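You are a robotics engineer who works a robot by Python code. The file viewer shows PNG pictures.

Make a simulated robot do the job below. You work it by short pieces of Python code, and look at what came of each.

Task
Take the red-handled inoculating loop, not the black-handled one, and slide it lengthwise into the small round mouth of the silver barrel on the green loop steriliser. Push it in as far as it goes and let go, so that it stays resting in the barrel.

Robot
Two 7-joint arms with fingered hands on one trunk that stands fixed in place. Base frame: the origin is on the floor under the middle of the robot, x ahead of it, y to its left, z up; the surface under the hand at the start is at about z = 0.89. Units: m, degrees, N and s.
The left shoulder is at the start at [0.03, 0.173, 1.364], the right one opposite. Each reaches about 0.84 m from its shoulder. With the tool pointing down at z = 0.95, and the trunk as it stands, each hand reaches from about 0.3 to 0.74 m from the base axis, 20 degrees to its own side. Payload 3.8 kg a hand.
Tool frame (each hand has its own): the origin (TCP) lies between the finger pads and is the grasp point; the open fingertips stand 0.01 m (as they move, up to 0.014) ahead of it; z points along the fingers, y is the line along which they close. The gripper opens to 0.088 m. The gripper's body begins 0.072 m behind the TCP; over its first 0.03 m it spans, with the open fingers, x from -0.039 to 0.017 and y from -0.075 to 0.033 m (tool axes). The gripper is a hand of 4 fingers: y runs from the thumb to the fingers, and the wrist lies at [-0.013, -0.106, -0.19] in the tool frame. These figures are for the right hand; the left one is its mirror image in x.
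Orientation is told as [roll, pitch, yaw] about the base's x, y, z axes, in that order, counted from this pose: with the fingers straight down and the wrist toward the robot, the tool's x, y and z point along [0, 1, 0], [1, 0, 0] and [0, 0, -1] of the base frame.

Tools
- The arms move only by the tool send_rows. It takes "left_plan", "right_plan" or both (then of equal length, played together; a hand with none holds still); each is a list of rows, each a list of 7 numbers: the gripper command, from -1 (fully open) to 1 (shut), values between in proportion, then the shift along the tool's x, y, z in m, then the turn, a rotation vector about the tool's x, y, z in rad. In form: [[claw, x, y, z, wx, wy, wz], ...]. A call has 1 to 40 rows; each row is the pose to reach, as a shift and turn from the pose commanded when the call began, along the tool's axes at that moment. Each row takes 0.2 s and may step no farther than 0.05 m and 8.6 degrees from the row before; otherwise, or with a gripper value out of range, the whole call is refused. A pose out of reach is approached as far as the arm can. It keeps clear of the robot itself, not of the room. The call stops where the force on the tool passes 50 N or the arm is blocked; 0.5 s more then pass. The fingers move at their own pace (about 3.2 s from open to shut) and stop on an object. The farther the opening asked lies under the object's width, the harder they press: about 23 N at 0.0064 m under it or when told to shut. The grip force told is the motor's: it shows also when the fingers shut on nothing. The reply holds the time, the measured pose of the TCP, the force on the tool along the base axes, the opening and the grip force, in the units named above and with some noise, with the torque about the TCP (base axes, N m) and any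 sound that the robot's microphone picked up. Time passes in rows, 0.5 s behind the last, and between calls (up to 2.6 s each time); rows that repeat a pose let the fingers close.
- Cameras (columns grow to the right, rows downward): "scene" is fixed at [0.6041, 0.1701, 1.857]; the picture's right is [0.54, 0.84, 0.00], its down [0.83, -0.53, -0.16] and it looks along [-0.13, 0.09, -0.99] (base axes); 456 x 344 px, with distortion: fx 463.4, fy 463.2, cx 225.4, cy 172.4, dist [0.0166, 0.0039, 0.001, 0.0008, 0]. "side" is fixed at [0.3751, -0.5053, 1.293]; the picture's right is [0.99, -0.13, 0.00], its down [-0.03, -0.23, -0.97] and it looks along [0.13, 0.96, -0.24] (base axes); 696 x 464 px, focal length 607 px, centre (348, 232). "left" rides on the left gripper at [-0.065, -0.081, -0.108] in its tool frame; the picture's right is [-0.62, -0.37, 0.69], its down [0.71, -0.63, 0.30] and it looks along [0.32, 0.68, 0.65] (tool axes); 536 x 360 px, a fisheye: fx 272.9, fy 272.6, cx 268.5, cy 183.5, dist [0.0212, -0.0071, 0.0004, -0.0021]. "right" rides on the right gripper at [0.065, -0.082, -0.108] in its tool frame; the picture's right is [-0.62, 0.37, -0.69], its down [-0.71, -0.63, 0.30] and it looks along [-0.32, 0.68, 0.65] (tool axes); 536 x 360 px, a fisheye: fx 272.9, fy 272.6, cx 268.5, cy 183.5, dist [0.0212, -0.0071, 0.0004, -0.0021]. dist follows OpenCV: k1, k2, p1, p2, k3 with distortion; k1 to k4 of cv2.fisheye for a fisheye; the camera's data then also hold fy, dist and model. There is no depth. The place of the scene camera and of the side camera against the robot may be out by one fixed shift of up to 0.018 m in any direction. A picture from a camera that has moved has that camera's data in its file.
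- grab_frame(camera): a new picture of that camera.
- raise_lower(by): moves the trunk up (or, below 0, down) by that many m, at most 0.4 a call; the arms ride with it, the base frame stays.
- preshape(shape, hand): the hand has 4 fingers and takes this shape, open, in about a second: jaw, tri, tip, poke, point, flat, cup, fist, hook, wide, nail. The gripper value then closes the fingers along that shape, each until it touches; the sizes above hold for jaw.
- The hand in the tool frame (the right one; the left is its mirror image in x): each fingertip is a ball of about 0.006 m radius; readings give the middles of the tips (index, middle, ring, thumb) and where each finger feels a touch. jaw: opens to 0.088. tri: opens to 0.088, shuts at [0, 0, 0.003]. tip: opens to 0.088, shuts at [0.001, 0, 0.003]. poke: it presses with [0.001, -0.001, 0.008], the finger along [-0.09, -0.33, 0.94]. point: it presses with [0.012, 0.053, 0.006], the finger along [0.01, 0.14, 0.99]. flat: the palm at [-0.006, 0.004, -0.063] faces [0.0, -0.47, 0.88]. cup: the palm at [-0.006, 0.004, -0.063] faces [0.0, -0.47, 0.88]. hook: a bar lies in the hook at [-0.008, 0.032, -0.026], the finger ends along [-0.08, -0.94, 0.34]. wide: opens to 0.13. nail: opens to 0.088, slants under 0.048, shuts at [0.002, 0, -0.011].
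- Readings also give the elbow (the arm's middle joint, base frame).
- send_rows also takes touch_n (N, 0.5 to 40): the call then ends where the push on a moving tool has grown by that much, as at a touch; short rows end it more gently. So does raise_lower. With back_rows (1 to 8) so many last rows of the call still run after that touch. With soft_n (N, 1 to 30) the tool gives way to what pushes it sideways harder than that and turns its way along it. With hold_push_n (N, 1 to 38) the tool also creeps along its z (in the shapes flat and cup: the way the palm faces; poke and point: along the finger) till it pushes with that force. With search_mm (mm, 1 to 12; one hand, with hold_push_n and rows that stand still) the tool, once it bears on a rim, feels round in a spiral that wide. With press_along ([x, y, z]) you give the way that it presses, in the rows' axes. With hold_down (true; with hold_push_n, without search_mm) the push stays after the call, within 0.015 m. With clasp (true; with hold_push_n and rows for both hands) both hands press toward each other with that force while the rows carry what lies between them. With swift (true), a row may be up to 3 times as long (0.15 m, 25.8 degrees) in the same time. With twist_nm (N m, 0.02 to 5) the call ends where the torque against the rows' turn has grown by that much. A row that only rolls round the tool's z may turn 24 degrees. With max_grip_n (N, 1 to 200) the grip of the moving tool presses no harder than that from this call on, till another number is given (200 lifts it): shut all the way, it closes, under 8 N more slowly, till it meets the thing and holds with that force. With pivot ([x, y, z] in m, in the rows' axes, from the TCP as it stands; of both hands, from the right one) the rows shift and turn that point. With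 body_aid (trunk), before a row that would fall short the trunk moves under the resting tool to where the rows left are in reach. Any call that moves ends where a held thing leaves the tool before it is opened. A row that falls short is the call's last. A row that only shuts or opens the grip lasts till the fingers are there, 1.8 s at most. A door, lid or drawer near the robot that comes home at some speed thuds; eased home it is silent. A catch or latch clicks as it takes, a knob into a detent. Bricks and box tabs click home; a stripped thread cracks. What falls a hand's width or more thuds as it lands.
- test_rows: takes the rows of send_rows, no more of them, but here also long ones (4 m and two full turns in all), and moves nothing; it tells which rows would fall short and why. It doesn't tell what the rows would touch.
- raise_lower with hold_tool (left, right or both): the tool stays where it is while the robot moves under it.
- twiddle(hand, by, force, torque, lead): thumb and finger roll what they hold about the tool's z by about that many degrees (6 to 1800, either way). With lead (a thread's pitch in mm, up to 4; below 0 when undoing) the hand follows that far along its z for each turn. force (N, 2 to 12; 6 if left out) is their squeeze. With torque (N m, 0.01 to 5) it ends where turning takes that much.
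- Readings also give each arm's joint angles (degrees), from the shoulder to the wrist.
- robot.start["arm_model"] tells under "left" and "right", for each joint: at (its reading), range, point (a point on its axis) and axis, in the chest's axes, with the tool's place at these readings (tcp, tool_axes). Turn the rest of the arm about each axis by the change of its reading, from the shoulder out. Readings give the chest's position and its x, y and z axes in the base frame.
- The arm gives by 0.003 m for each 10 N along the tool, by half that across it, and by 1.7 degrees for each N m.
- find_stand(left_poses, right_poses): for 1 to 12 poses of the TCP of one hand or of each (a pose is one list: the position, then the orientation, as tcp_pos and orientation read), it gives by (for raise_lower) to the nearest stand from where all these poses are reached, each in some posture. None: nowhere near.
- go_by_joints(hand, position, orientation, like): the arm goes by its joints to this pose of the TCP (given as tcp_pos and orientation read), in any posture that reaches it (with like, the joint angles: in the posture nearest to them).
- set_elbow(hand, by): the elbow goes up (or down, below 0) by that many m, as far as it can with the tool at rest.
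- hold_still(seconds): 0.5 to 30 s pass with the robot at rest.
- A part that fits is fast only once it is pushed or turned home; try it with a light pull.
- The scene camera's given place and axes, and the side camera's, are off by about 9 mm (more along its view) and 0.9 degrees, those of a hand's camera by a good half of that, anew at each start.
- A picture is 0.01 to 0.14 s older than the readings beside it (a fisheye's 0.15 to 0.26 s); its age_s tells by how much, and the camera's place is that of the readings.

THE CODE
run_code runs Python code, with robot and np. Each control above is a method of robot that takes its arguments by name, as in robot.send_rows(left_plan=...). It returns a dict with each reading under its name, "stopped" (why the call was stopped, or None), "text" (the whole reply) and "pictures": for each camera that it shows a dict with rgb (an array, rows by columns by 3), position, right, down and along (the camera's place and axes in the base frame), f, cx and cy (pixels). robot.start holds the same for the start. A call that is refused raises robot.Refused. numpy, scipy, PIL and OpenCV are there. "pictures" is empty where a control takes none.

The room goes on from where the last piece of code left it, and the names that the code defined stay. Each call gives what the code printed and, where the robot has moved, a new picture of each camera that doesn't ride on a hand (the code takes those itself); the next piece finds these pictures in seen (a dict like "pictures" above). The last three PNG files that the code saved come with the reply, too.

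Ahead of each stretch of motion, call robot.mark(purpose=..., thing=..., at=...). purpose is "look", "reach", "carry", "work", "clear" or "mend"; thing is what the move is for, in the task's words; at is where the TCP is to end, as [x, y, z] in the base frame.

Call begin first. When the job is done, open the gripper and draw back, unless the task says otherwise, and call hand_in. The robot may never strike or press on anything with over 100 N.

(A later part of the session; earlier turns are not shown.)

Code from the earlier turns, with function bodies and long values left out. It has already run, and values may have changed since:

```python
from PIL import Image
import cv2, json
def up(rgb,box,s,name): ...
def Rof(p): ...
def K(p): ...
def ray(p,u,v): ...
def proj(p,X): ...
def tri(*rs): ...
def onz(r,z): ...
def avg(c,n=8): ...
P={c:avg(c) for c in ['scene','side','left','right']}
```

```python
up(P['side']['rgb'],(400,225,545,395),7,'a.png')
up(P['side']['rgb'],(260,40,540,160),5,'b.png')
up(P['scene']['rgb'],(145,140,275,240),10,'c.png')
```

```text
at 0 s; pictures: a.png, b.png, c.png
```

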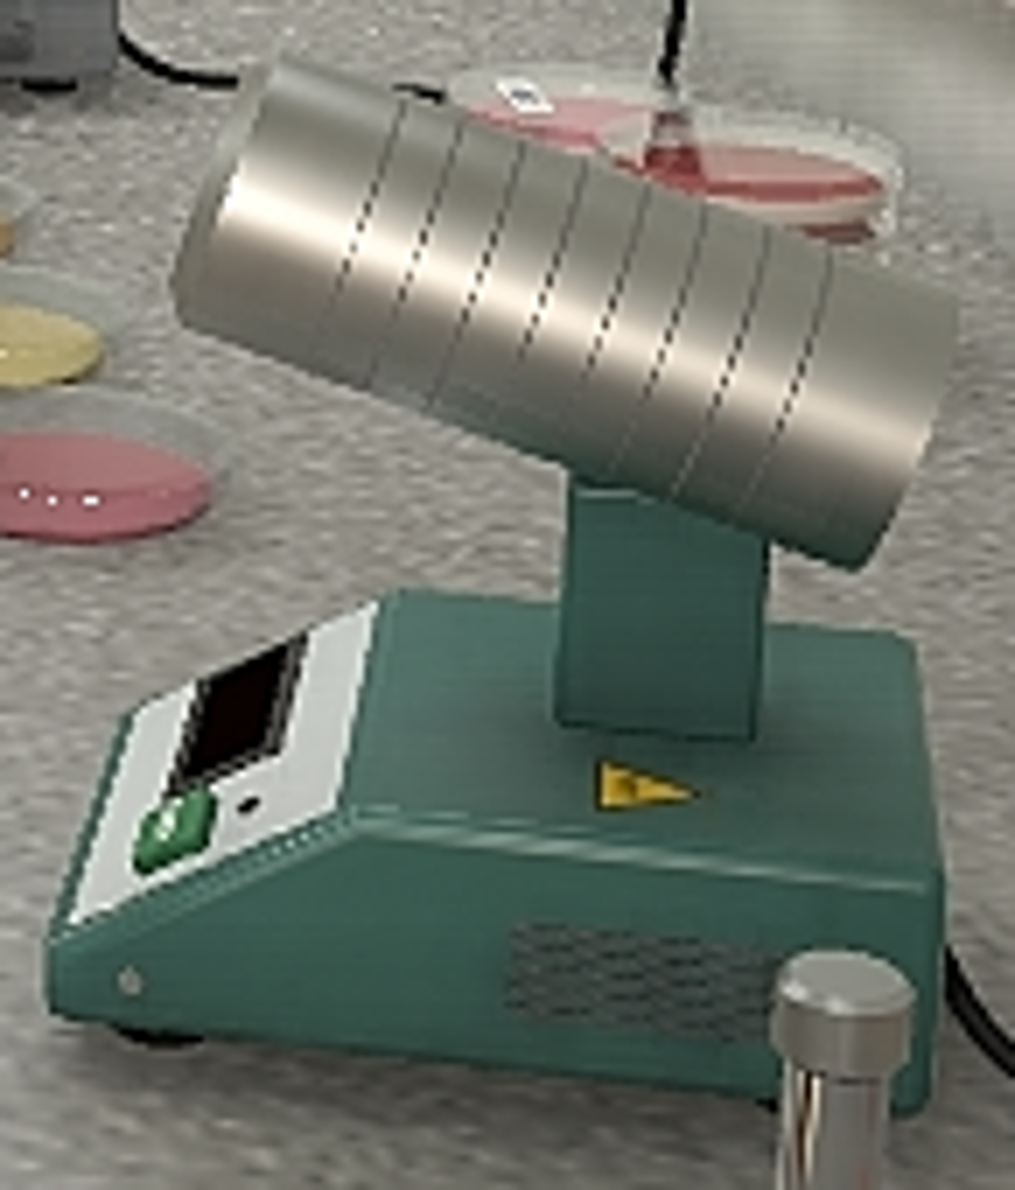

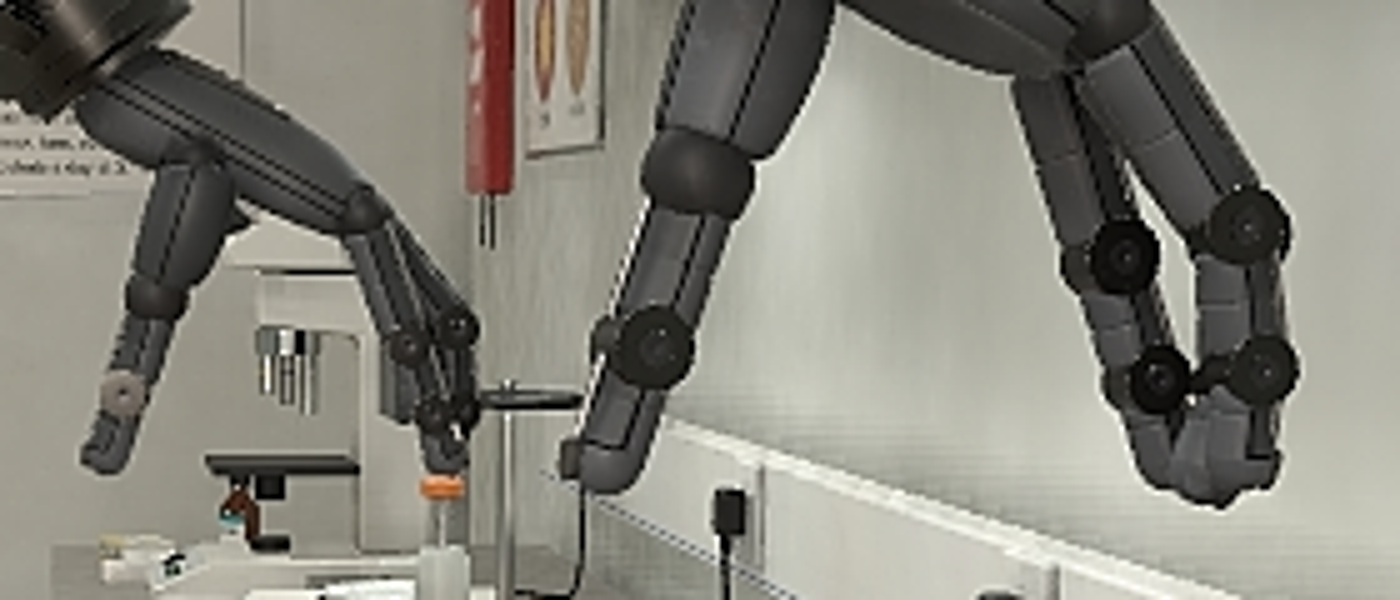

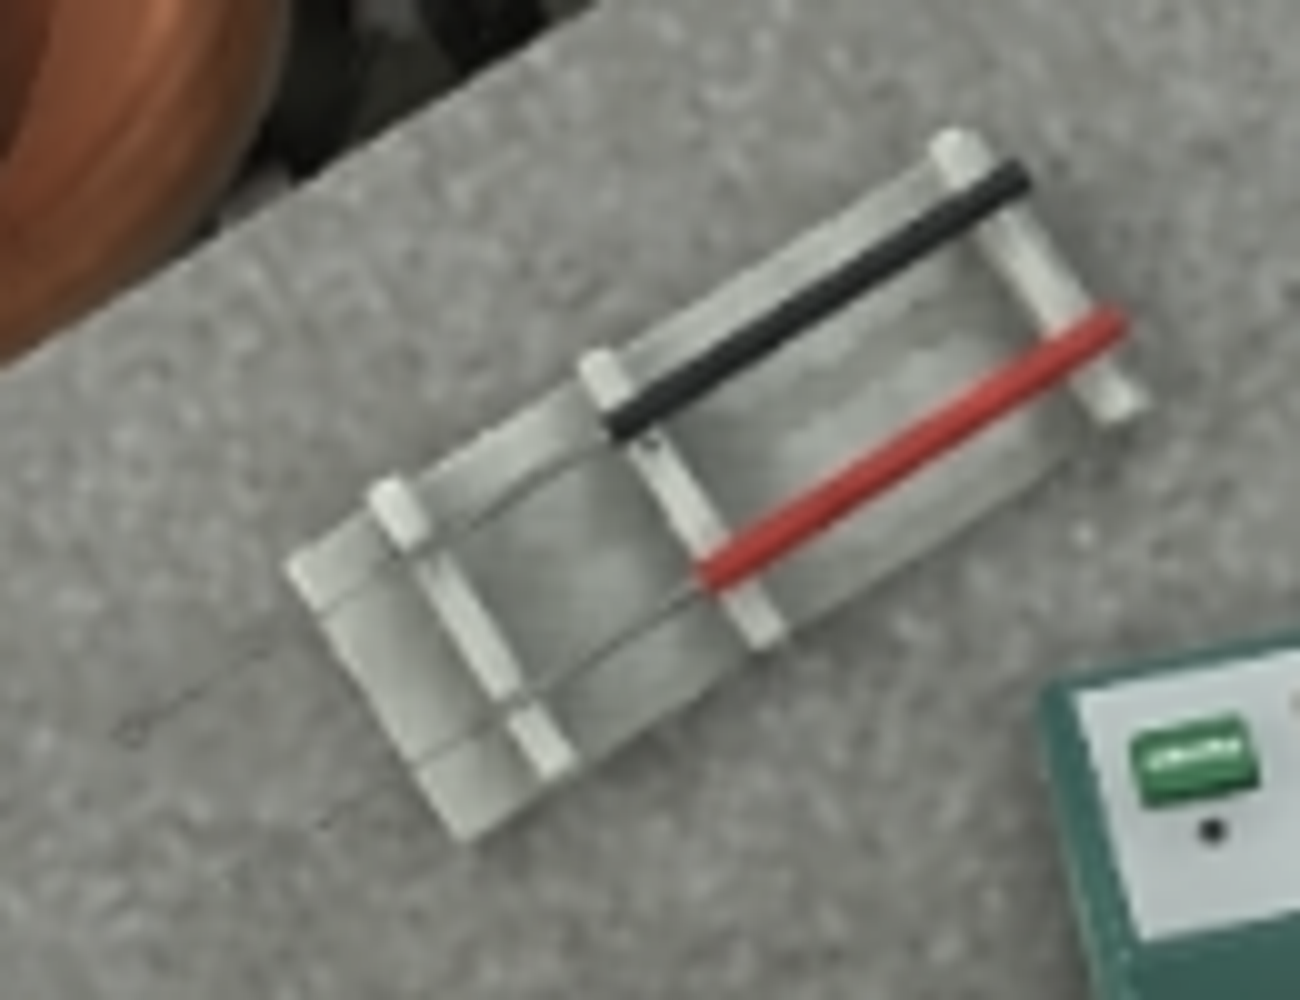

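```python
from scipy.optimize import least_squares
from scipy.spatial.transform import Rotation as Ro
def cr(x0,y0,s): return lambda X,Y:(x0+X/s-0.5,y0+Y/s-0.5)
sc10=cr(145,140,10); sc6=cr(160,130,6); sc3=cr(0,0,3); lA=cr(315,50,8); lB=cr(416,90,8); l2=cr(0,0,2); sd10=cr(315,330,10); sd7=cr(400,225,7); r5=cr(0,0,5); sd5=cr(260,40,5)
obs={
'red_back':dict(scene=sc10(1125,320),left=lB(124,845),side=sd10(472,150)),
'red_front':dict(scene=sc10(703,580),left=lB(452,468),side=sd10(590,467),right=r5(90,893)),
'blk_back':dict(scene=sc10(1025,172),left=lB(248,972),side=sd10(226,163)),
'blk_front':dict(scene=sc10(611,428),left=lB(588,577),side=sd10(315,483),right=r5(8,968)),
'red_shaft':dict(side=sd10(664,680),left=lB(614,260),right=r5(199,1030)),
'blk_shaft':dict(side=sd10(373,699),left=lB(755,372),right=r5(120,1112)),
'red_loop':dict(side=sd10(757,935),left=lB(752,62)),
'blk_loop':dict(side=sd10(437,957),left=lB(895,160),scene=sc10(133,733),right=r5(250,1255)),
'rk1':dict(scene=sc10(285,568),left=lB(850,418),side=sd10(245,940),right=r5(125,1202)),
'rk2':dict(scene=sc10(465,843),left=lB(597,230),side=sd10(812,905),right=r5(267,1046)),
'led':dict(scene=sc10(1212,830),left=lA(720,682),side=sd7(248,804),right=r5(218,552)),
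'p1':dict(scene=sc10(1078,694),left=lA(888,803),side=sd7(70,925),right=r5(138,662)),
'p2':dict(scene=sc10(1143,941),left=lA(748,548),side=sd7(332,808),right=r5(285,573)),
'p3':dict(scene=sc6(889,408),left=lA(433,1054),side=sd7(135,716),right=r5(82,386)),
'p4':dict(scene=sc6(942,555),left=lA(302,818),side=sd7(379,602)),
't1':dict(scene=sc6(692,832),left=lA(558,365),side=sd7(703,795),right=r5(462,482)),
't2':dict(scene=sc6(646,772),left=lA(622,400),side=sd7(598,808),right=r5(422,519)),
't3':dict(scene=sc6(718,761),left=lA(542,450),side=sd7(600,762),right=r5(402,461)),
'burner_top':dict(scene=sc3(421,921),side=sd7(845,982),right=l2(355,432)),
'burner_lab':dict(scene=sc3(421,845),left=l2(1015,93),right=l2(270,498)),
'labE3':dict(scene=sc3(1183,436),left=l2(586,516),side=cr(310,220,5)(423,340)),
'labK2':dict(scene=sc3(1218,193),left=l2(557,688),side=cr(310,220,5)(56,252)),
}
R0=np.array([[0,1,0],[1,0,0],[0,0,-1.]]).T
def Rtool(o): return Ro.from_euler('xyz',o,degrees=True).as_matrix()@R0
def ori(R): return Ro.from_matrix(R@R0.T).as_euler('xyz',degrees=True)
S=robot.start
def tipw(r,h,i): return np.array(r[h+'_tcp_pos'])+Rtool(r[h+'_orientation'])@np.array(r[h+'_fingertips'][i])
known=[('side',tipw(S,'right',3),sd5(610,462)),('side',tipw(S,'left',3),sd5(105,455))]
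for c in P:
    for h in ['left','right']:
        print(c,h,proj(P[c],np.array([tipw(S,h,i) for i in range(4)])).round(1).tolist())
print(known)
for k,o in obs.items(): print(k,tri(*[ray(P[c],*uv) for c,uv in o.items()]))
def adj(p,x):
    q=dict(p); q['position']=np.array(p['position'])+x[:3]; M=Ro.from_rotvec(x[3:6]).as_matrix()
    for k in ['right','down','along']: q[k]=M@p[k]
    return q
cams=['scene','side','left','right']; names=list(obs)
X0=np.array([tri(*[ray(P[c],*uv) for c,uv in obs[k].items()])[0] for k in names])
def res(x):
    C={c:adj(P[c],x[6*i:6*i+6]) for i,c in enumerate(cams)}; X=x[24:].reshape(-1,3); r=[]
    for k,Xk in zip(names,X):
        for c,uv in obs[k].items(): r+=list((proj(C[c],Xk)[0]-uv)/0.4)
    for c,Xk,uv in known: r+=list((proj(C[c],Xk)[0]-uv)/1.2)
    for i,c in enumerate(cams):
        sp,sr=(0.010,0.6) if i<2 else (0.003,0.35)
        r+=list(x[6*i:6*i+3]/sp)+list(x[6*i+3:6*i+6]/np.radians(sr))
    return np.array(r)
sol=least_squares(res,np.r_[np.zeros(24),X0.ravel()],loss='soft_l1',x_scale=0.01)
print(sol.cost,len(sol.fun)); x=sol.x
for i,c in enumerate(cams): print(c,x[6*i:6*i+3],np.degrees(x[6*i+3:6*i+6]))
C={c:adj(P[c],x[6*i:6*i+6]) for i,c in enumerate(cams)}
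W=dict(zip(names,x[24:].reshape(-1,3)))
for k in names: print(k,W[k],{c:(proj(C[c],W[k])[0]-uv).round(1).tolist() for c,uv in obs[k].items()})
```

```text
scene left [[314.9, 91.3], [323.0, 87.4], [332.1, 81.8], [279.5, 34.8]]
scene right [[99.8, 288.4], [91.2, 294.5], [81.0, 301.5], [58.5, 225.1]]
side left [[341.0, 135.8], [340.6, 136.0], [339.9, 133.2], [273.8, 136.2]]
side right [[481.4, 140.2], [487.4, 143.1], [494.5, 141.1], [370.2, 141.9]]
left left [[251.9, 176.5], [240.9, 190.6], [225.2, 203.3], [318.1, 317.4]]
left right [[443.8, -137.7], [447.9, -138.9], [450.2, -142.7], [516.4, -126.1]]
right left [[-38.8, -65.6], [-38.2, -68.1], [-36.6, -73.2], [-86.0, -4.0]]
right right [[278.7, 173.8], [289.6, 188.1], [305.1, 200.7], [211.6, 312.9]]
[('side', array([0.4627, 0.0011, 1.2458]), (381.5, 131.9)), ('side', array([0.3881, 0.4016, 1.2186]), (280.5, 130.5))]
red_back (array([0.5067, 0.3109, 0.9188]), [0.0053, 0.0045, 0.0024])
red_front (array([0.5045, 0.2099, 0.9169]), [0.0063, 0.0059, 0.0047, 0.0074])
blk_back (array([0.4704, 0.3105, 0.9195]), [0.0051, 0.0042, 0.0021])
blk_front (array([0.4686, 0.2102, 0.9179]), [0.0055, 0.0056, 0.0038, 0.0069])
red_shaft (array([0.5026, 0.1563, 0.9173]), [0.0042, 0.0049, 0.0078])
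blk_shaft (array([0.4667, 0.1569, 0.9169]), [0.0044, 0.0051, 0.0079])
red_loop (array([0.5066, 0.1051, 0.9162]), [0.0002, 0.0002])
blk_loop (array([0.4684, 0.0971, 0.9162]), [0.0045, 0.0077, 0.0074, 0.0082])
rk1 (array([0.4519, 0.1393, 0.8941]), [0.0077, 0.0075, 0.0047, 0.0083])
rk2 (array([0.5208, 0.1401, 0.8925]), [0.007, 0.0063, 0.0049, 0.0078])
led (array([0.602 , 0.2673, 0.9368]), [0.0065, 0.0052, 0.006, 0.0071])
p1 (array([0.5644, 0.2612, 0.9161]), [0.0064, 0.0051, 0.0055, 0.0079])
p2 (array([0.6125, 0.243 , 0.9458]), [0.0065, 0.0049, 0.0059, 0.0071])
p3 (array([0.6049, 0.3678, 0.9152]), [0.006, 0.0033, 0.0051, 0.0072])
p4 (array([0.6558, 0.3503, 0.9472]), [0.0054, 0.0065, 0.0044])
t1 (array([0.684 , 0.2335, 0.9472]), [0.0071, 0.0056, 0.0072, 0.0064])
t2 (array([0.6619, 0.2312, 0.9474]), [0.0058, 0.006, 0.0066, 0.0063])
t3 (array([0.6701, 0.2525, 0.9477]), [0.0065, 0.005, 0.0064, 0.006])
burner_top (array([ 0.6057, -0.0056,  1.0325]), [0.0051, 0.0033, 0.0071])
burner_lab (array([ 0.5696, -0.0096,  0.892 ]), [0.0037, 0.0061, 0.0046])
labE3 (array([0.6113, 0.58  , 0.9097]), [0.0039, 0.0057, 0.0035])
labK2 (array([0.4811, 0.7003, 0.914 ]), [0.0037, 0.0053, 0.0028])
25.954224598679218 182
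scene [ 0.0009  0.0075 -0.0097] [-0.1656  0.7973  0.0423]
side [-0.0068  0.0028 -0.0089] [-0.0145 -0.3627  0.2259]
left [-0.0101 -0.0007  0.0085] [-0.2066 -0.0383 -0.3657]
right [-0.0002  0.0006 -0.0003] [ 0.2862 -0.0114 -0.0176]
red_back [0.498  0.3103 0.9148] {'scene': [-0.3, -0.1], 'left': [-0.3, -0.0], 'side': [-0.0, 0.1]}
red_front [0.4978 0.2098 0.9153] {'scene': [0.2, 0.2], 'left': [-0.0, -0.0], 'side': [-0.1, -0.0], 'right': [0.0, 0.1]}
blk_back [0.4616 0.3103 0.9148] {'scene': [-0.0, 0.0], 'left': [-0.1, -0.1], 'side': [-0.1, 0.0]}
blk_front [0.462  0.21   0.9154] {'scene': [0.1, 0.5], 'left': [-0.1, 0.2], 'side': [0.0, -0.2], 'right': [0.0, 0.6]}
red_shaft [0.4973 0.1535 0.9158] {'side': [-0.0, -0.1], 'left': [0.1, 0.3], 'right': [0.4, 0.0]}
blk_shaft [0.4614 0.1543 0.9149] {'side': [-0.4, 0.1], 'left': [-0.4, -0.3], 'right': [0.0, -0.0]}
red_loop [0.4976 0.0962 0.9156] {'side': [0.3, -0.1], 'left': [0.5, 0.3]}
blk_loop [0.4612 0.0966 0.9152] {'side': [0.1, -0.0], 'left': [0.2, 0.1], 'scene': [-0.1, -0.3], 'right': [0.3, -0.2]}
rk1 [0.4447 0.1392 0.8927] {'scene': [-0.1, -0.7], 'left': [0.1, -0.4], 'side': [0.1, 0.2], 'right': [-0.2, -0.4]}
rk2 [0.5136 0.1396 0.8923] {'scene': [-0.5, -0.1], 'left': [-0.1, 0.0], 'side': [0.2, 0.0], 'right': [-0.2, -0.0]}
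led [0.595  0.2668 0.9369] {'scene': [0.1, 0.0], 'left': [0.2, -0.1], 'side': [-0.0, 0.1], 'right': [-0.0, -0.1]}
p1 [0.5576 0.261  0.9155] {'scene': [0.1, 0.1], 'left': [0.3, 0.0], 'side': [-0.2, 0.0], 'right': [0.2, -0.3]}
p2 [0.6052 0.2424 0.9464] {'scene': [-0.3, -0.1], 'left': [0.1, 0.2], 'side': [0.3, -0.0], 'right': [-0.1, -0.2]}
p3 [0.5982 0.3678 0.9145] {'scene': [0.0, 0.1], 'left': [0.3, 0.4], 'side': [0.3, -0.2], 'right': [0.0, 0.1]}
p4 [0.6469 0.3493 0.9461] {'scene': [0.2, -0.1], 'left': [-0.0, -0.3], 'side': [-0.2, 0.1]}
t1 [0.6759 0.2328 0.9493] {'scene': [-0.0, -0.2], 'left': [-0.7, -0.2], 'side': [-0.2, 0.2], 'right': [0.2, 0.1]}
t2 [0.654  0.2304 0.949 ] {'scene': [0.2, 0.6], 'left': [0.3, -0.2], 'side': [-0.1, 0.1], 'right': [-0.6, -0.2]}
t3 [0.6623 0.2516 0.9493] {'scene': [-0.1, 0.0], 'left': [-0.3, 0.0], 'side': [0.0, -0.1], 'right': [-0.1, 0.3]}
burner_top [ 0.5998 -0.0018  1.0281] {'scene': [0.1, -0.0], 'side': [-0.0, -0.0], 'right': [0.1, 0.1]}
burner_lab [ 0.558  -0.0025  0.9132] {'scene': [0.3, 0.1], 'left': [-0.0, -0.1], 'right': [-0.1, 0.3]}
labE3 [0.6026 0.5804 0.9068] {'scene': [-0.1, 0.1], 'left': [-0.0, 0.1], 'side': [0.1, -0.0]}
labK2 [0.4725 0.7042 0.9083] {'scene': [-0.0, -0.0], 'left': [0.0, 0.0], 'side': [0.1, -0.0]}
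at 0 s; pictures: none, as the robot has not moved
```

```python
from PIL import ImageDraw
def view(p,box,s,name=None,pts=(),balls=(),lines=()):
    x0,y0,x1,y1=box
    im=Image.fromarray(p['rgb'][y0:y1,x0:x1]).resize(((x1-x0)*s,(y1-y0)*s),Image.BICUBIC); d=ImageDraw.Draw(im)
    f=lambda X:(proj(p,X)+0.5-[x0,y0])*s
    for X in pts:
        u,v=f(X)[0]; d.line([u-5,v,u+5,v],fill='cyan'); d.line([u,v-5,u,v+5],fill='cyan')
    for X,r in balls:
        a=X-p['position']; a/=np.linalg.norm(a); d.line([tuple(q) for q in f(circ(X,a,r))],fill='yellow')
    for L in lines: d.line([tuple(q) for q in f(L)],fill='lime')
    if name: im.save(name)
    return im
def circ(c,a,r,n=49):
    e1=np.cross(a,[0.01,0.02,1]); e1/=np.linalg.norm(e1); e2=np.cross(a,e1); t=np.linspace(0,2*np.pi,n)[:,None]
    return c+r*(np.cos(t)*e1+np.sin(t)*e2)
def cat(ims,name):
    w=sum(i.width for i in ims); h=max(i.height for i in ims); o=Image.new('RGB',(w,h)); x=0
    for i in ims: o.paste(i,(x,0)); x+=i.width
    o.save(name)
B=[(tipw(S,h,i),0.006) for h in ['left','right'] for i in range(4)]
cat([view(C['left'],(190,140,350,340),5,balls=B[:4]),view(C['right'],(190,140,350,340),5,balls=B[4:])],'a.png')
cat([view(C['scene'],(265,10,360,110),8,balls=B),view(C['scene'],(25,215,120,325),8,balls=B)],'b.png')
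view(C['side'],(260,80,540,160),6,'c.png',balls=B)
```

```text
at 0 s; pictures: a.png, b.png, c.png
```

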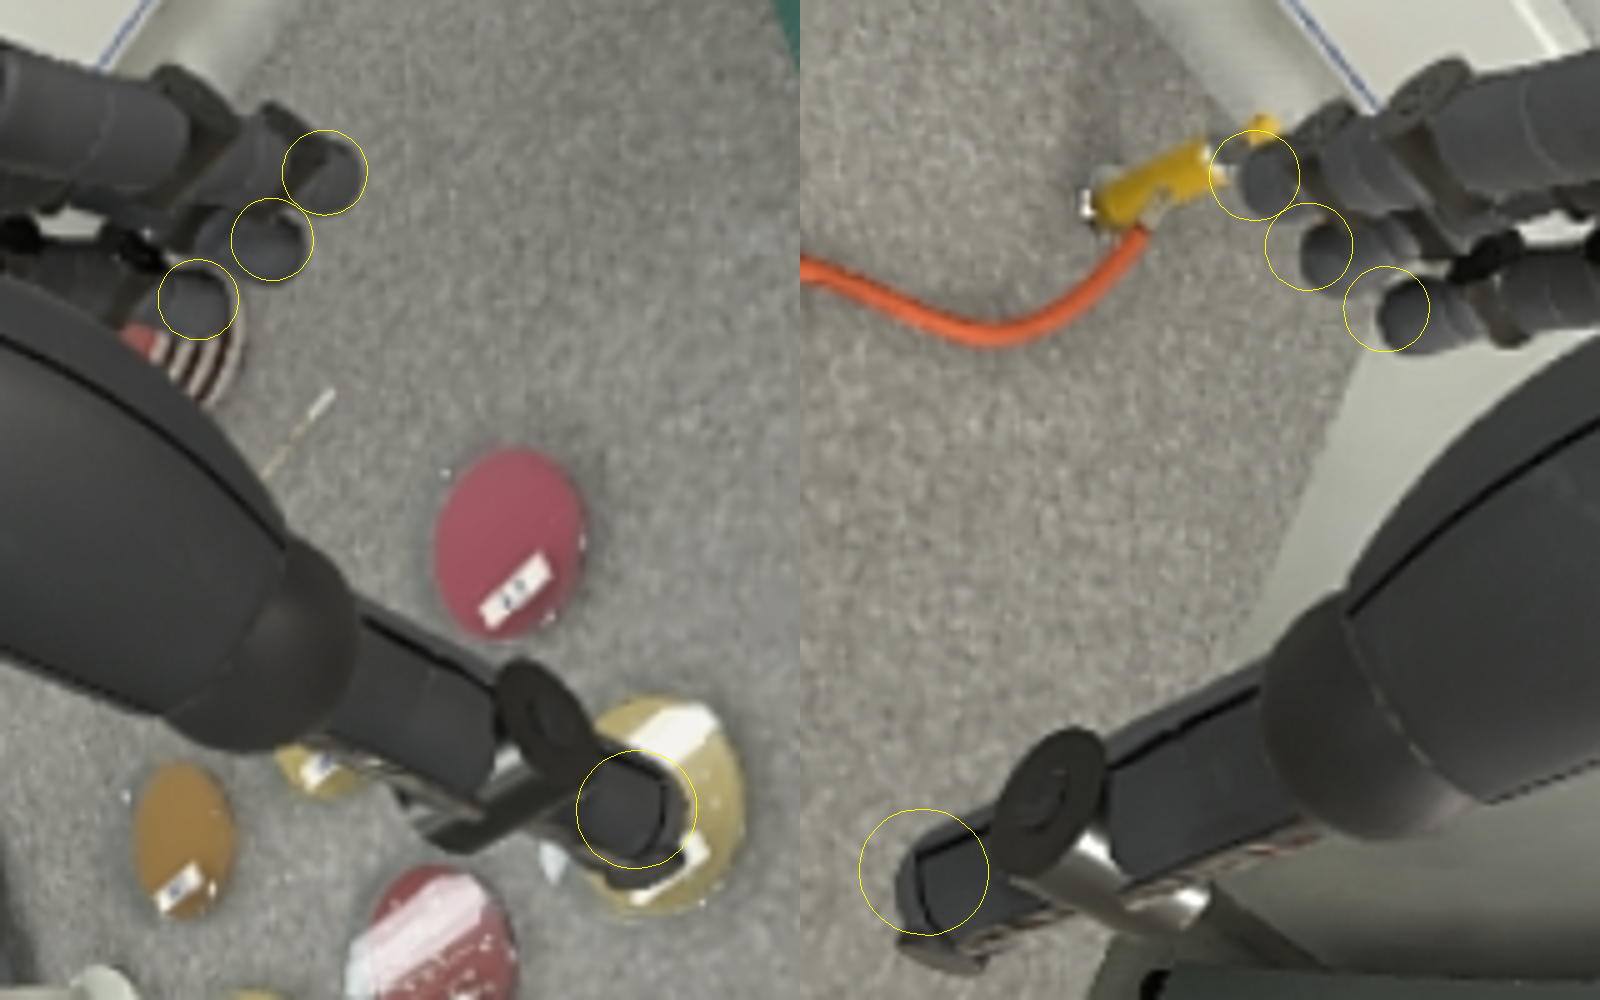

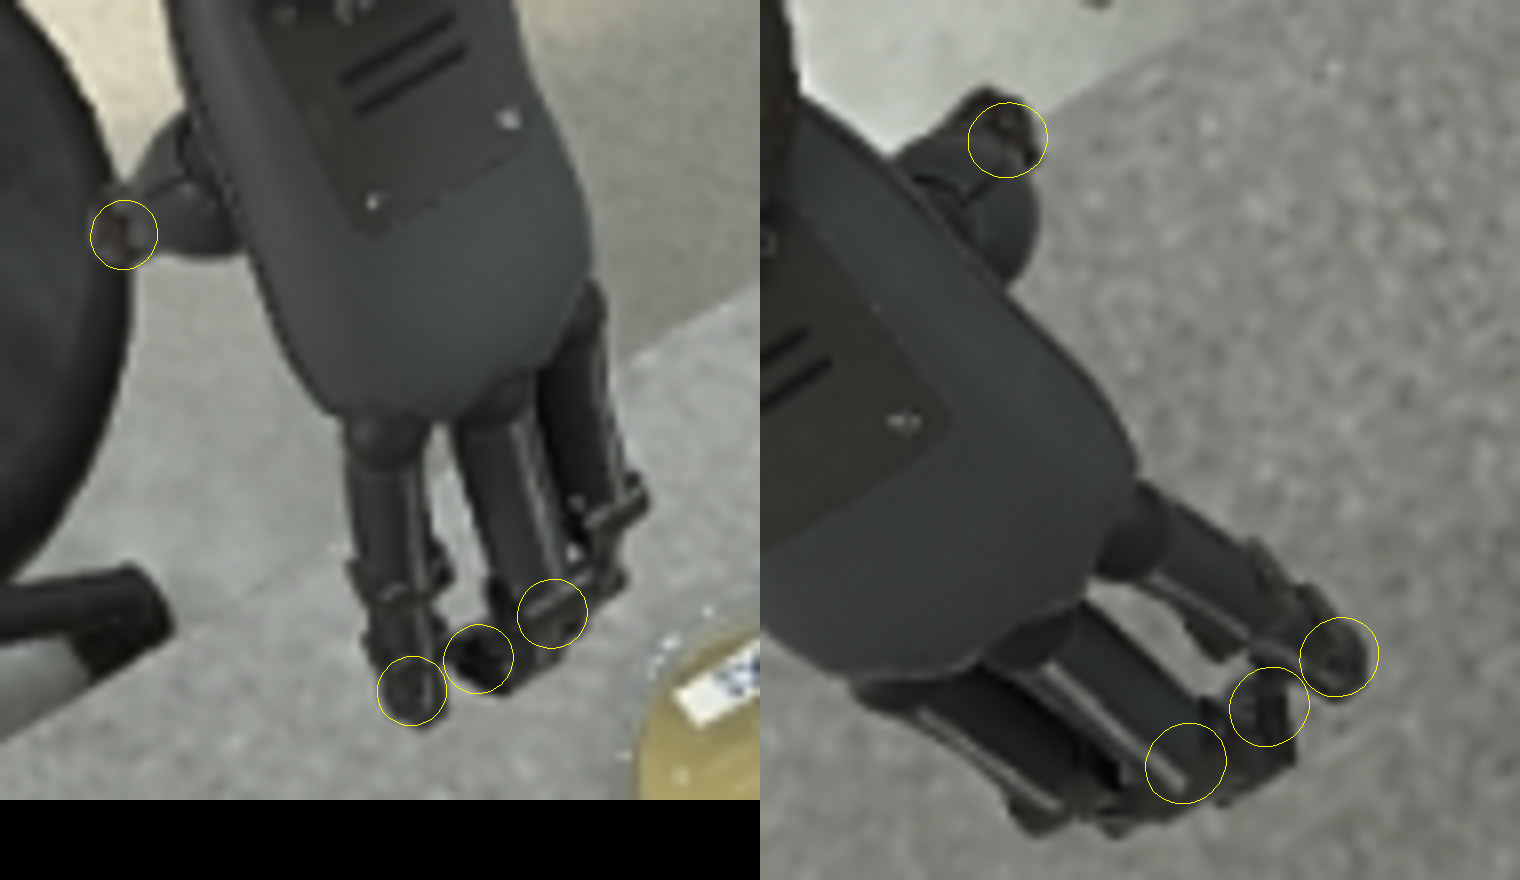

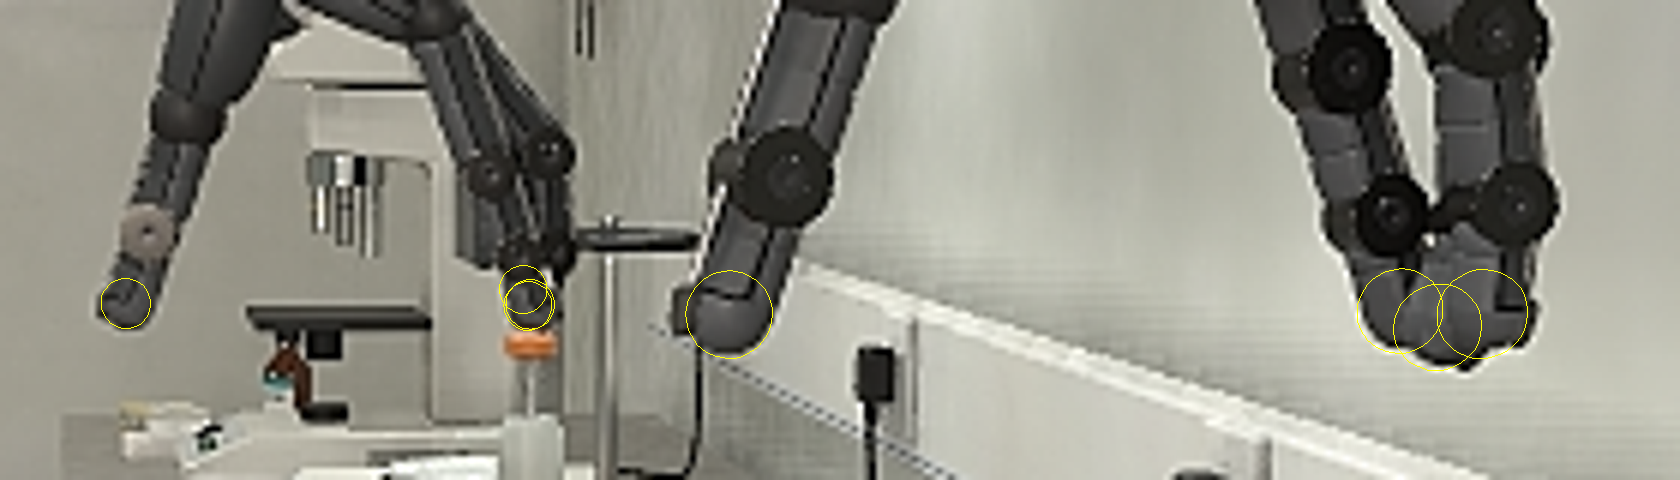

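```python
h5=cr(190,140,5); s6=cr(260,80,6)
known=[('left',tipw(S,'left',i),h5(*uv)) for i,uv in enumerate([(323,172),(267,243),(192,300),(630,812)])]
known+=[('right',tipw(S,'right',i),h5(*uv)) for i,uv in enumerate([(480,183),(540,256),(618,313),(150,882)])]
known+=[('scene',tipw(S,'left',0),cr(265,10,8)(412,690)),('scene',tipw(S,'right',0),cr(25,215,8)(573,660)),
('side',tipw(S,'right',0),s6(1400,308)),('side',tipw(S,'right',3),s6(728,312)),('side',tipw(S,'left',3),s6(126,303)),('side',tipw(S,'left',0),s6(528,305))]
def res(x):
    C={c:adj(P[c],x[6*i:6*i+6]) for i,c in enumerate(cams)}; X=x[24:].reshape(-1,3); r=[]
    for k,Xk in zip(names,X):
        for c,uv in obs[k].items(): r+=list((proj(C[c],Xk)[0]-uv)/0.35)
    for c,Xk,uv in known: r+=list((proj(C[c],Xk)[0]-uv)/(1.2 if c in('left','right') else 0.7))
    for i,c in enumerate(cams):
        sp,sr=(np.array([.009,.009,.014]),0.6) if i<2 else (np.array([.003,.003,.008]),0.35)
        r+=list(Rof(P[c])@x[6*i:6*i+3]/sp)+list(x[6*i+3:6*i+6]/np.radians(sr))
    return np.array(r)
sol=least_squares(res,sol.x,loss='soft_l1',x_scale=0.01); x=sol.x; print(sol.cost)
for i,c in enumerate(cams): print(c,x[6*i:6*i+3],np.degrees(x[6*i+3:6*i+6]))
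CX={c:x[6*i:6*i+6].copy() for i,c in enumerate(cams)}
C={c:adj(P[c],CX[c]) for c in cams}
W=dict(zip(names,x[24:].reshape(-1,3)))
for k in names: print(k,W[k])
print('yaw',np.degrees(np.arctan2(*(W['p3']-W['p1']+W['p4']-W['p2'])[[1,0]]))-90)
# barrel silhouette points
sil=[('side',sd7(*q)) for q in [(400,98),(525,143),(700,203),(830,250),(220,335),(430,415),(550,462),(800,555)]]
sil+=[('scene',sc6(*q)) for q in [(695,520),(706,600),(738,760),(768,930),(908,490),(918,570),(948,730),(980,900)]]
sil+=[('right',r5(*q)) for q in [(250,322),(380,333),(500,342),(320,119),(465,146),(560,161)]]
sil+=[('left',lA(*q)) for q in [(420,305),(465,400),(345,175)]]
hole=[('left',lA(*q)) for q in [(247,545),(416,528),(325,611),(338,462),(270,490),(390,585),(272,594),(395,480)]]
hole+=[('right',r5(*q)) for q in [(198,157),(180,268),(171,220),(203,215)]]
def ax(y,t): return np.array([np.cos(y)*np.cos(t),np.sin(y)*np.cos(t),-np.sin(t)])
def resb(b):
    c=b[:3];a=ax(b[3],b[4]);r=[]
    for cam,uv in sil:
        o,d=ray(C[cam],*uv); n=np.cross(a,d); n/=np.linalg.norm(n); r.append(abs(n@(c-o))-b[5])
    for cam,uv in hole:
        o,d=ray(C[cam],*uv); q=circ(c,a,b[6],361); X=o+d*((c-o)@a)/(d@a)
        r.append(np.sign(np.linalg.norm(X-c)-b[6])*np.linalg.norm(np.cross(q-o,d),axis=1).min())
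    return np.array(r)*1000
m0=tri(ray(C['left'],*lA(331,537)),ray(C['right'],*r5(188,213)))
print(m0)
sb=least_squares(resb,np.r_[m0[0],np.radians([-21,20]),0.028,0.013],x_scale=0.01); b=sb.x
print(b[:3],np.degrees(b[3:5]),b[5:],sb.fun.round(1))
M=b[:3].copy();A=ax(b[3],b[4])
L=[circ(M,A,b[6]),circ(M,A,b[5]),circ(M+0.14*A,A,b[5]),np.array([M-0.02*A,M+0.14*A])]
cat([view(C['left'],(315,50,400,150),8,lines=L),view(C['right'],(15,10,140,80),7,lines=L)],'a.png')
cat([view(C['side'],(410,220,545,320),7,lines=L),view(C['scene'],(265,190,335,300),7,lines=L)],'b.png')
```

```text
32.3889244689327
scene [ 0.0024  0.0056 -0.0132] [0.05   0.954  0.0931]
side [-0.005   0.0061 -0.0095] [ 0.0253 -0.1766  0.2928]
left [-0.0099 -0.0018  0.0079] [ 0.0079  0.0378 -0.2345]
right [-0.0003  0.0026 -0.0025] [ 0.322  -0.0212  0.028 ]
red_back [0.4972 0.3113 0.9156]
red_front [0.4972 0.2112 0.9159]
blk_back [0.4609 0.3112 0.9156]
blk_front [0.4615 0.2113 0.9161]
red_shaft [0.4968 0.1552 0.9163]
blk_shaft [0.461  0.156  0.9155]
red_loop [0.4971 0.0982 0.9161]
blk_loop [0.4608 0.0986 0.9157]
rk1 [0.4443 0.1409 0.8934]
rk2 [0.5129 0.1414 0.8928]
led [0.594  0.268  0.9372]
p1 [0.5567 0.2622 0.9159]
p2 [0.6041 0.2437 0.9466]
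p3 [0.597  0.3687 0.9149]
p4 [0.6456 0.3503 0.9463]
t1 [0.6746 0.2342 0.9493]
t2 [0.6529 0.2318 0.949 ]
t3 [0.661  0.253  0.9493]
burner_top [0.5993 0.0004 1.0278]
burner_lab [0.5574 0.0001 0.9131]
labE3 [0.6013 0.581  0.9073]
labK2 [0.4713 0.7047 0.9091]
yaw -21.002497362945803
(array([0.5962, 0.3077, 1.0548]), [0.0004, 0.0004])
[0.5961 0.3077 1.0547] [-20.8275  17.4184] [0.0297 0.0146] [-1.1 -1.  -0.3 -0.3 -0.7 -0.5 -0.1 -0.3  0.   1.2  0.7  1.3  1.2  0.
  0.4  0.9 -1.   0.2  0.1 -0.5 -0.7  0.8  0.6  0.5 -1.2  0.2 -0.5 -0.1
  0.2  0.3 -0.5  0.2  0.2  0.2  0.4 -0.6 -1.2]
at 0 s; pictures: a.png, b.png
```

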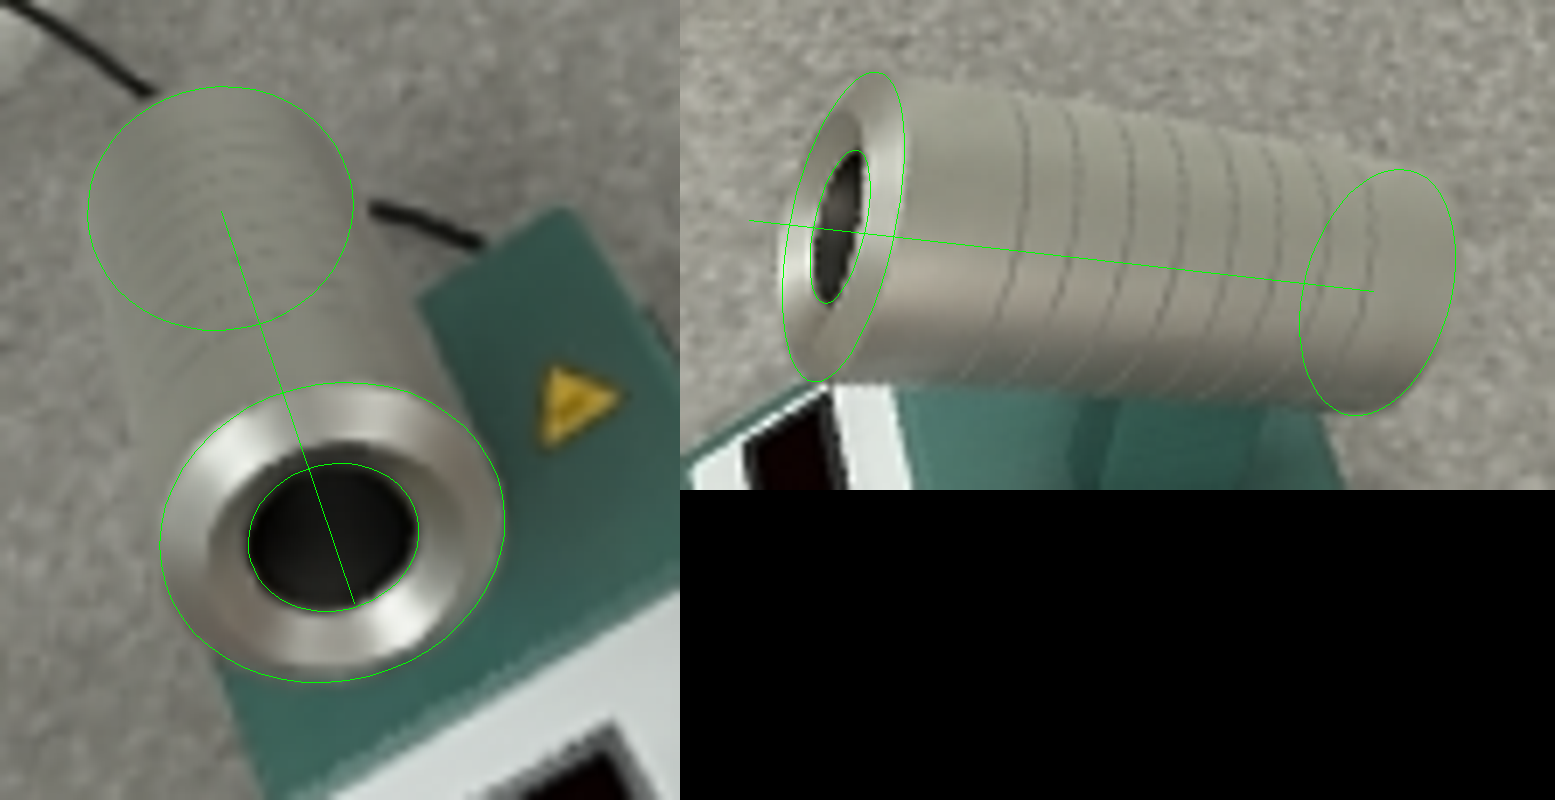

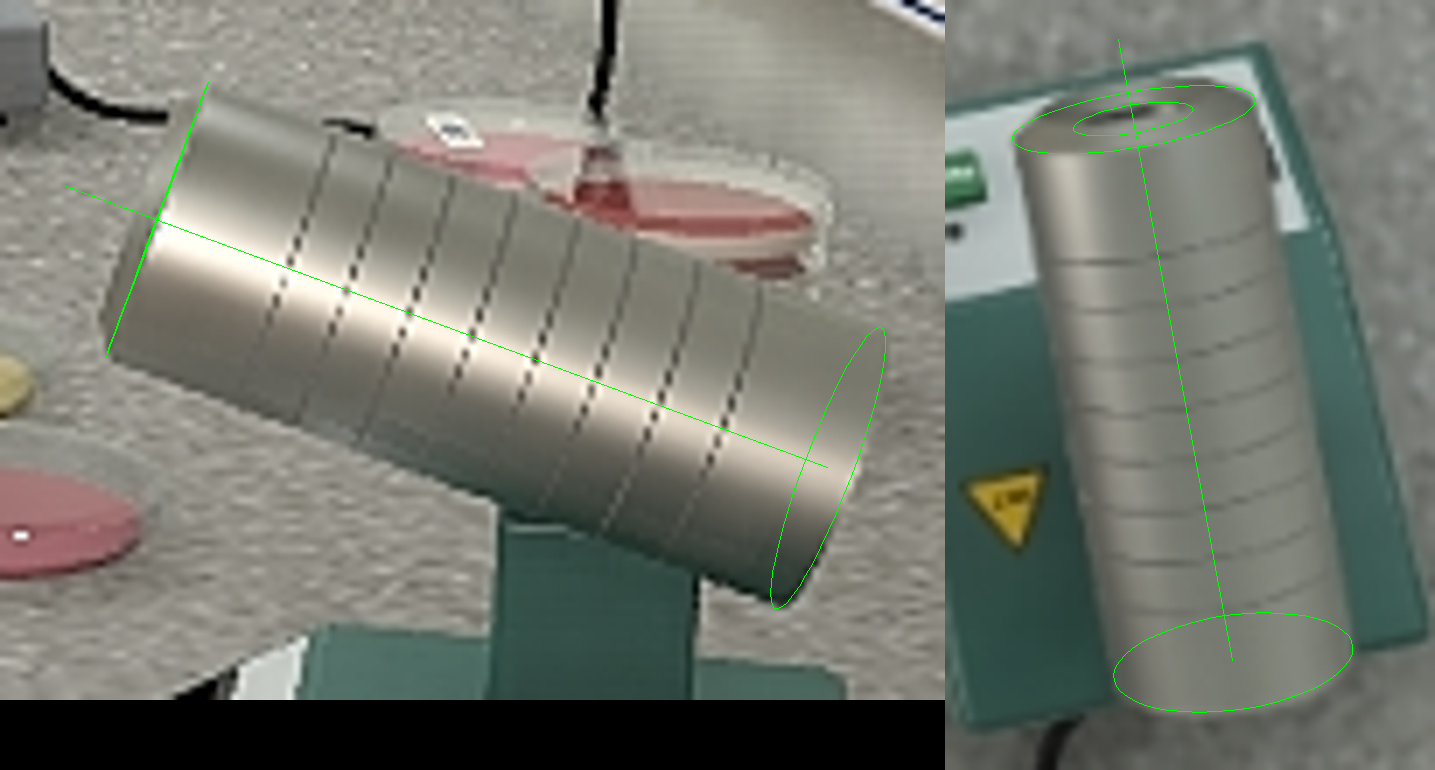

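```python
from scipy.spatial.transform import Slerp
cmd=dict(p=np.array(S['left_tcp_pos']),R=Rtool(S['left_orientation']))
def rows(poses):
    return [[float(g)]+list(map(float,cmd['R'].T@(p-cmd['p'])))+list(map(float,Ro.from_matrix(cmd['R'].T@R).as_rotvec())) for g,p,R in poses]
A=ax(np.radians(-20.9),np.radians(17.4))
xi=-A; yi=np.cross([0,0,1],A); yi/=np.linalg.norm(yi); Ri=np.c_[xi,yi,np.cross(xi,yi)]
print(ori(Ri),Ri)
G=np.array([0.4972,0.270,0.9172]); Rg=Rtool([0,0,0])
Lt=0.270-0.0955
pre=M-(Lt+0.025)*A; fin=M-(Lt-0.14)*A
print(pre,fin)
seq=[(0.45,G+[0,0,0.04],Rg),(0.45,G,Rg),(1,G+[0,0,0.06],Rg),(1,pre,Ri),(1,fin,Ri),(0,fin-0.06*Ri[:,2]-0.03*A,Ri)]
print(robot.test_rows(left_plan=rows(seq))['text'])
```

```text
[17.4  0.  69.1] [[-0.8915  0.3567 -0.2794]
 [ 0.3404  0.9342  0.1067]
 [ 0.299  -0.     -0.9542]]
[0.4183 0.3756 1.1144] [0.5654 0.3194 1.065 ]
every row is in reach
left fingertips at the last pose, as now bent (base frame): [[0.577, 0.367, 1.128], [0.564, 0.373, 1.131], [0.553, 0.377, 1.138], [0.537, 0.276, 1.13]]
at 0 s; pictures: scene, side
```

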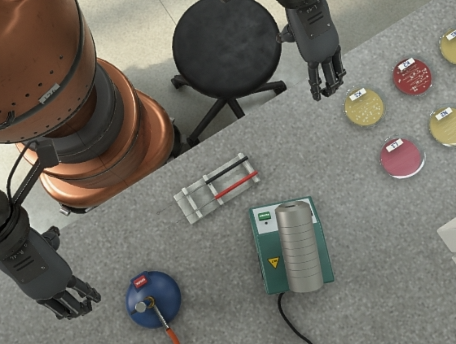

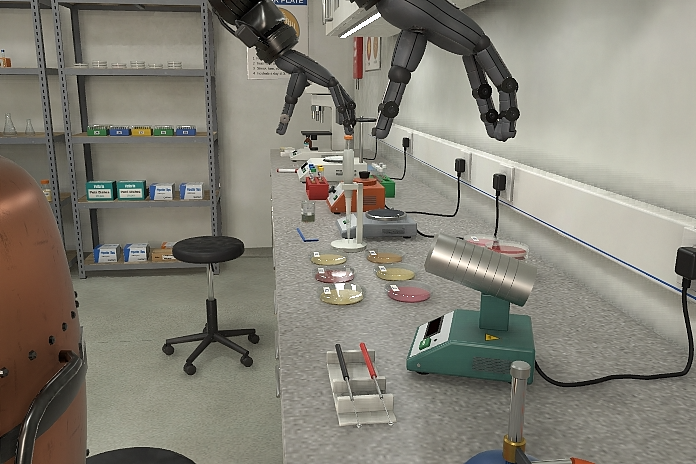

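```python
def ease(n): 
    t=np.arange(1,n+1)/n; return t*t*(3-2*t)
def send(poses,**k):
    global last
    r=robot.send_rows(left_plan=rows(poses),**k); last=r
    if r['stopped'] is None and 'hold_push_n' not in k: cmd['p']=np.array(poses[-1][1]); cmd['R']=poses[-1][2]
    else: cmd['p']=np.array(r['left_tcp_pos']); cmd['R']=Rtool(r['left_orientation'])
    print('\n'.join(l for l in r['text'].split('\n') if not l.startswith('right_') and not l.startswith('chest ax')))
    return r
def bez(pts,t):
    pts=[np.array(p,float) for p in pts]
    while len(pts)>1: pts=[a*(1-t)+b*t for a,b in zip(pts,pts[1:])]
    return pts[0]
# hand camera correction, kept in the camera's own axes
CL={c:np.r_[Rof(P[c])@CX[c][:3],Rof(P[c])@CX[c][3:]] for c in cams}
def pic(c,n=6):
    p=avg(c,n); return adj(p,np.r_[Rof(p).T@CL[c][:3],Rof(p).T@CL[c][3:]])
robot.mark(purpose='reach',thing='red-handled inoculating loop',at=G.tolist())
r=robot.preshape(shape='tri',hand='left'); print(r['left_fingertips'],r['left_width'])
p0=cmd['p'].copy(); H=G+[0,0,0.03]
n=14
poses=[(-1+1.45*min(1,(i+1)/12),bez([p0,H+[-0.01,0,0.13],H],t),Rg) for i,t in enumerate(ease(n))]
r=send(poses)
Q={c:pic(c) for c in cams}
B=[(tipw(r,'left',i),0.006) for i in range(4)]
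pts=[W[k] for k in ['red_back','red_front','blk_back','blk_front','red_shaft','red_loop','blk_loop','rk1','rk2','led','p1','p2']]
view(Q['left'],(0,0,536,360),3,'a.png',pts=pts,balls=B)
view(Q['side'],(300,270,450,440),7,'b.png',pts=pts,balls=B)
```

```text
[[-0.0068, 0.0493, 0.0013], [0.0069, 0.0498, 0.0033], [0.0216, -0.0081, -0.0427], [0.0, -0.0501, 0.0017]] 0.0861
clock: 4.1
left_tcp_pos: [0.4961, 0.2702, 0.9469]
left_orientation: [0.0, 0.0, -0.1]
left_ft_force: [-0.2, 0.1, -0.4]
left_torque: [0.0, 0.02, -0.02]
left_width: 0.0225
left_grip_force: 0.0
left_shape: tri
left_fingertips: [[-0.0069, 0.0179, 0.004], [0.0077, 0.0183, 0.0035], [0.0209, -0.0056, -0.0455], [0.0011, -0.0195, 0.0031]]
left_joint angles: [44.0, 67.3, 21.3, 103.5, 14.9, -31.0, -65.1]
left_elbow: [0.262, 0.3984, 1.3837]
left joints allow a turn about the tool's z of: [150.0, -190.0]
trunk travel left (down, up): [-0.371, 0.219]
chest position: [0.0002, -0.0002, 1.364]
at 4 s; pictures: scene, side, a.png, b.png
```

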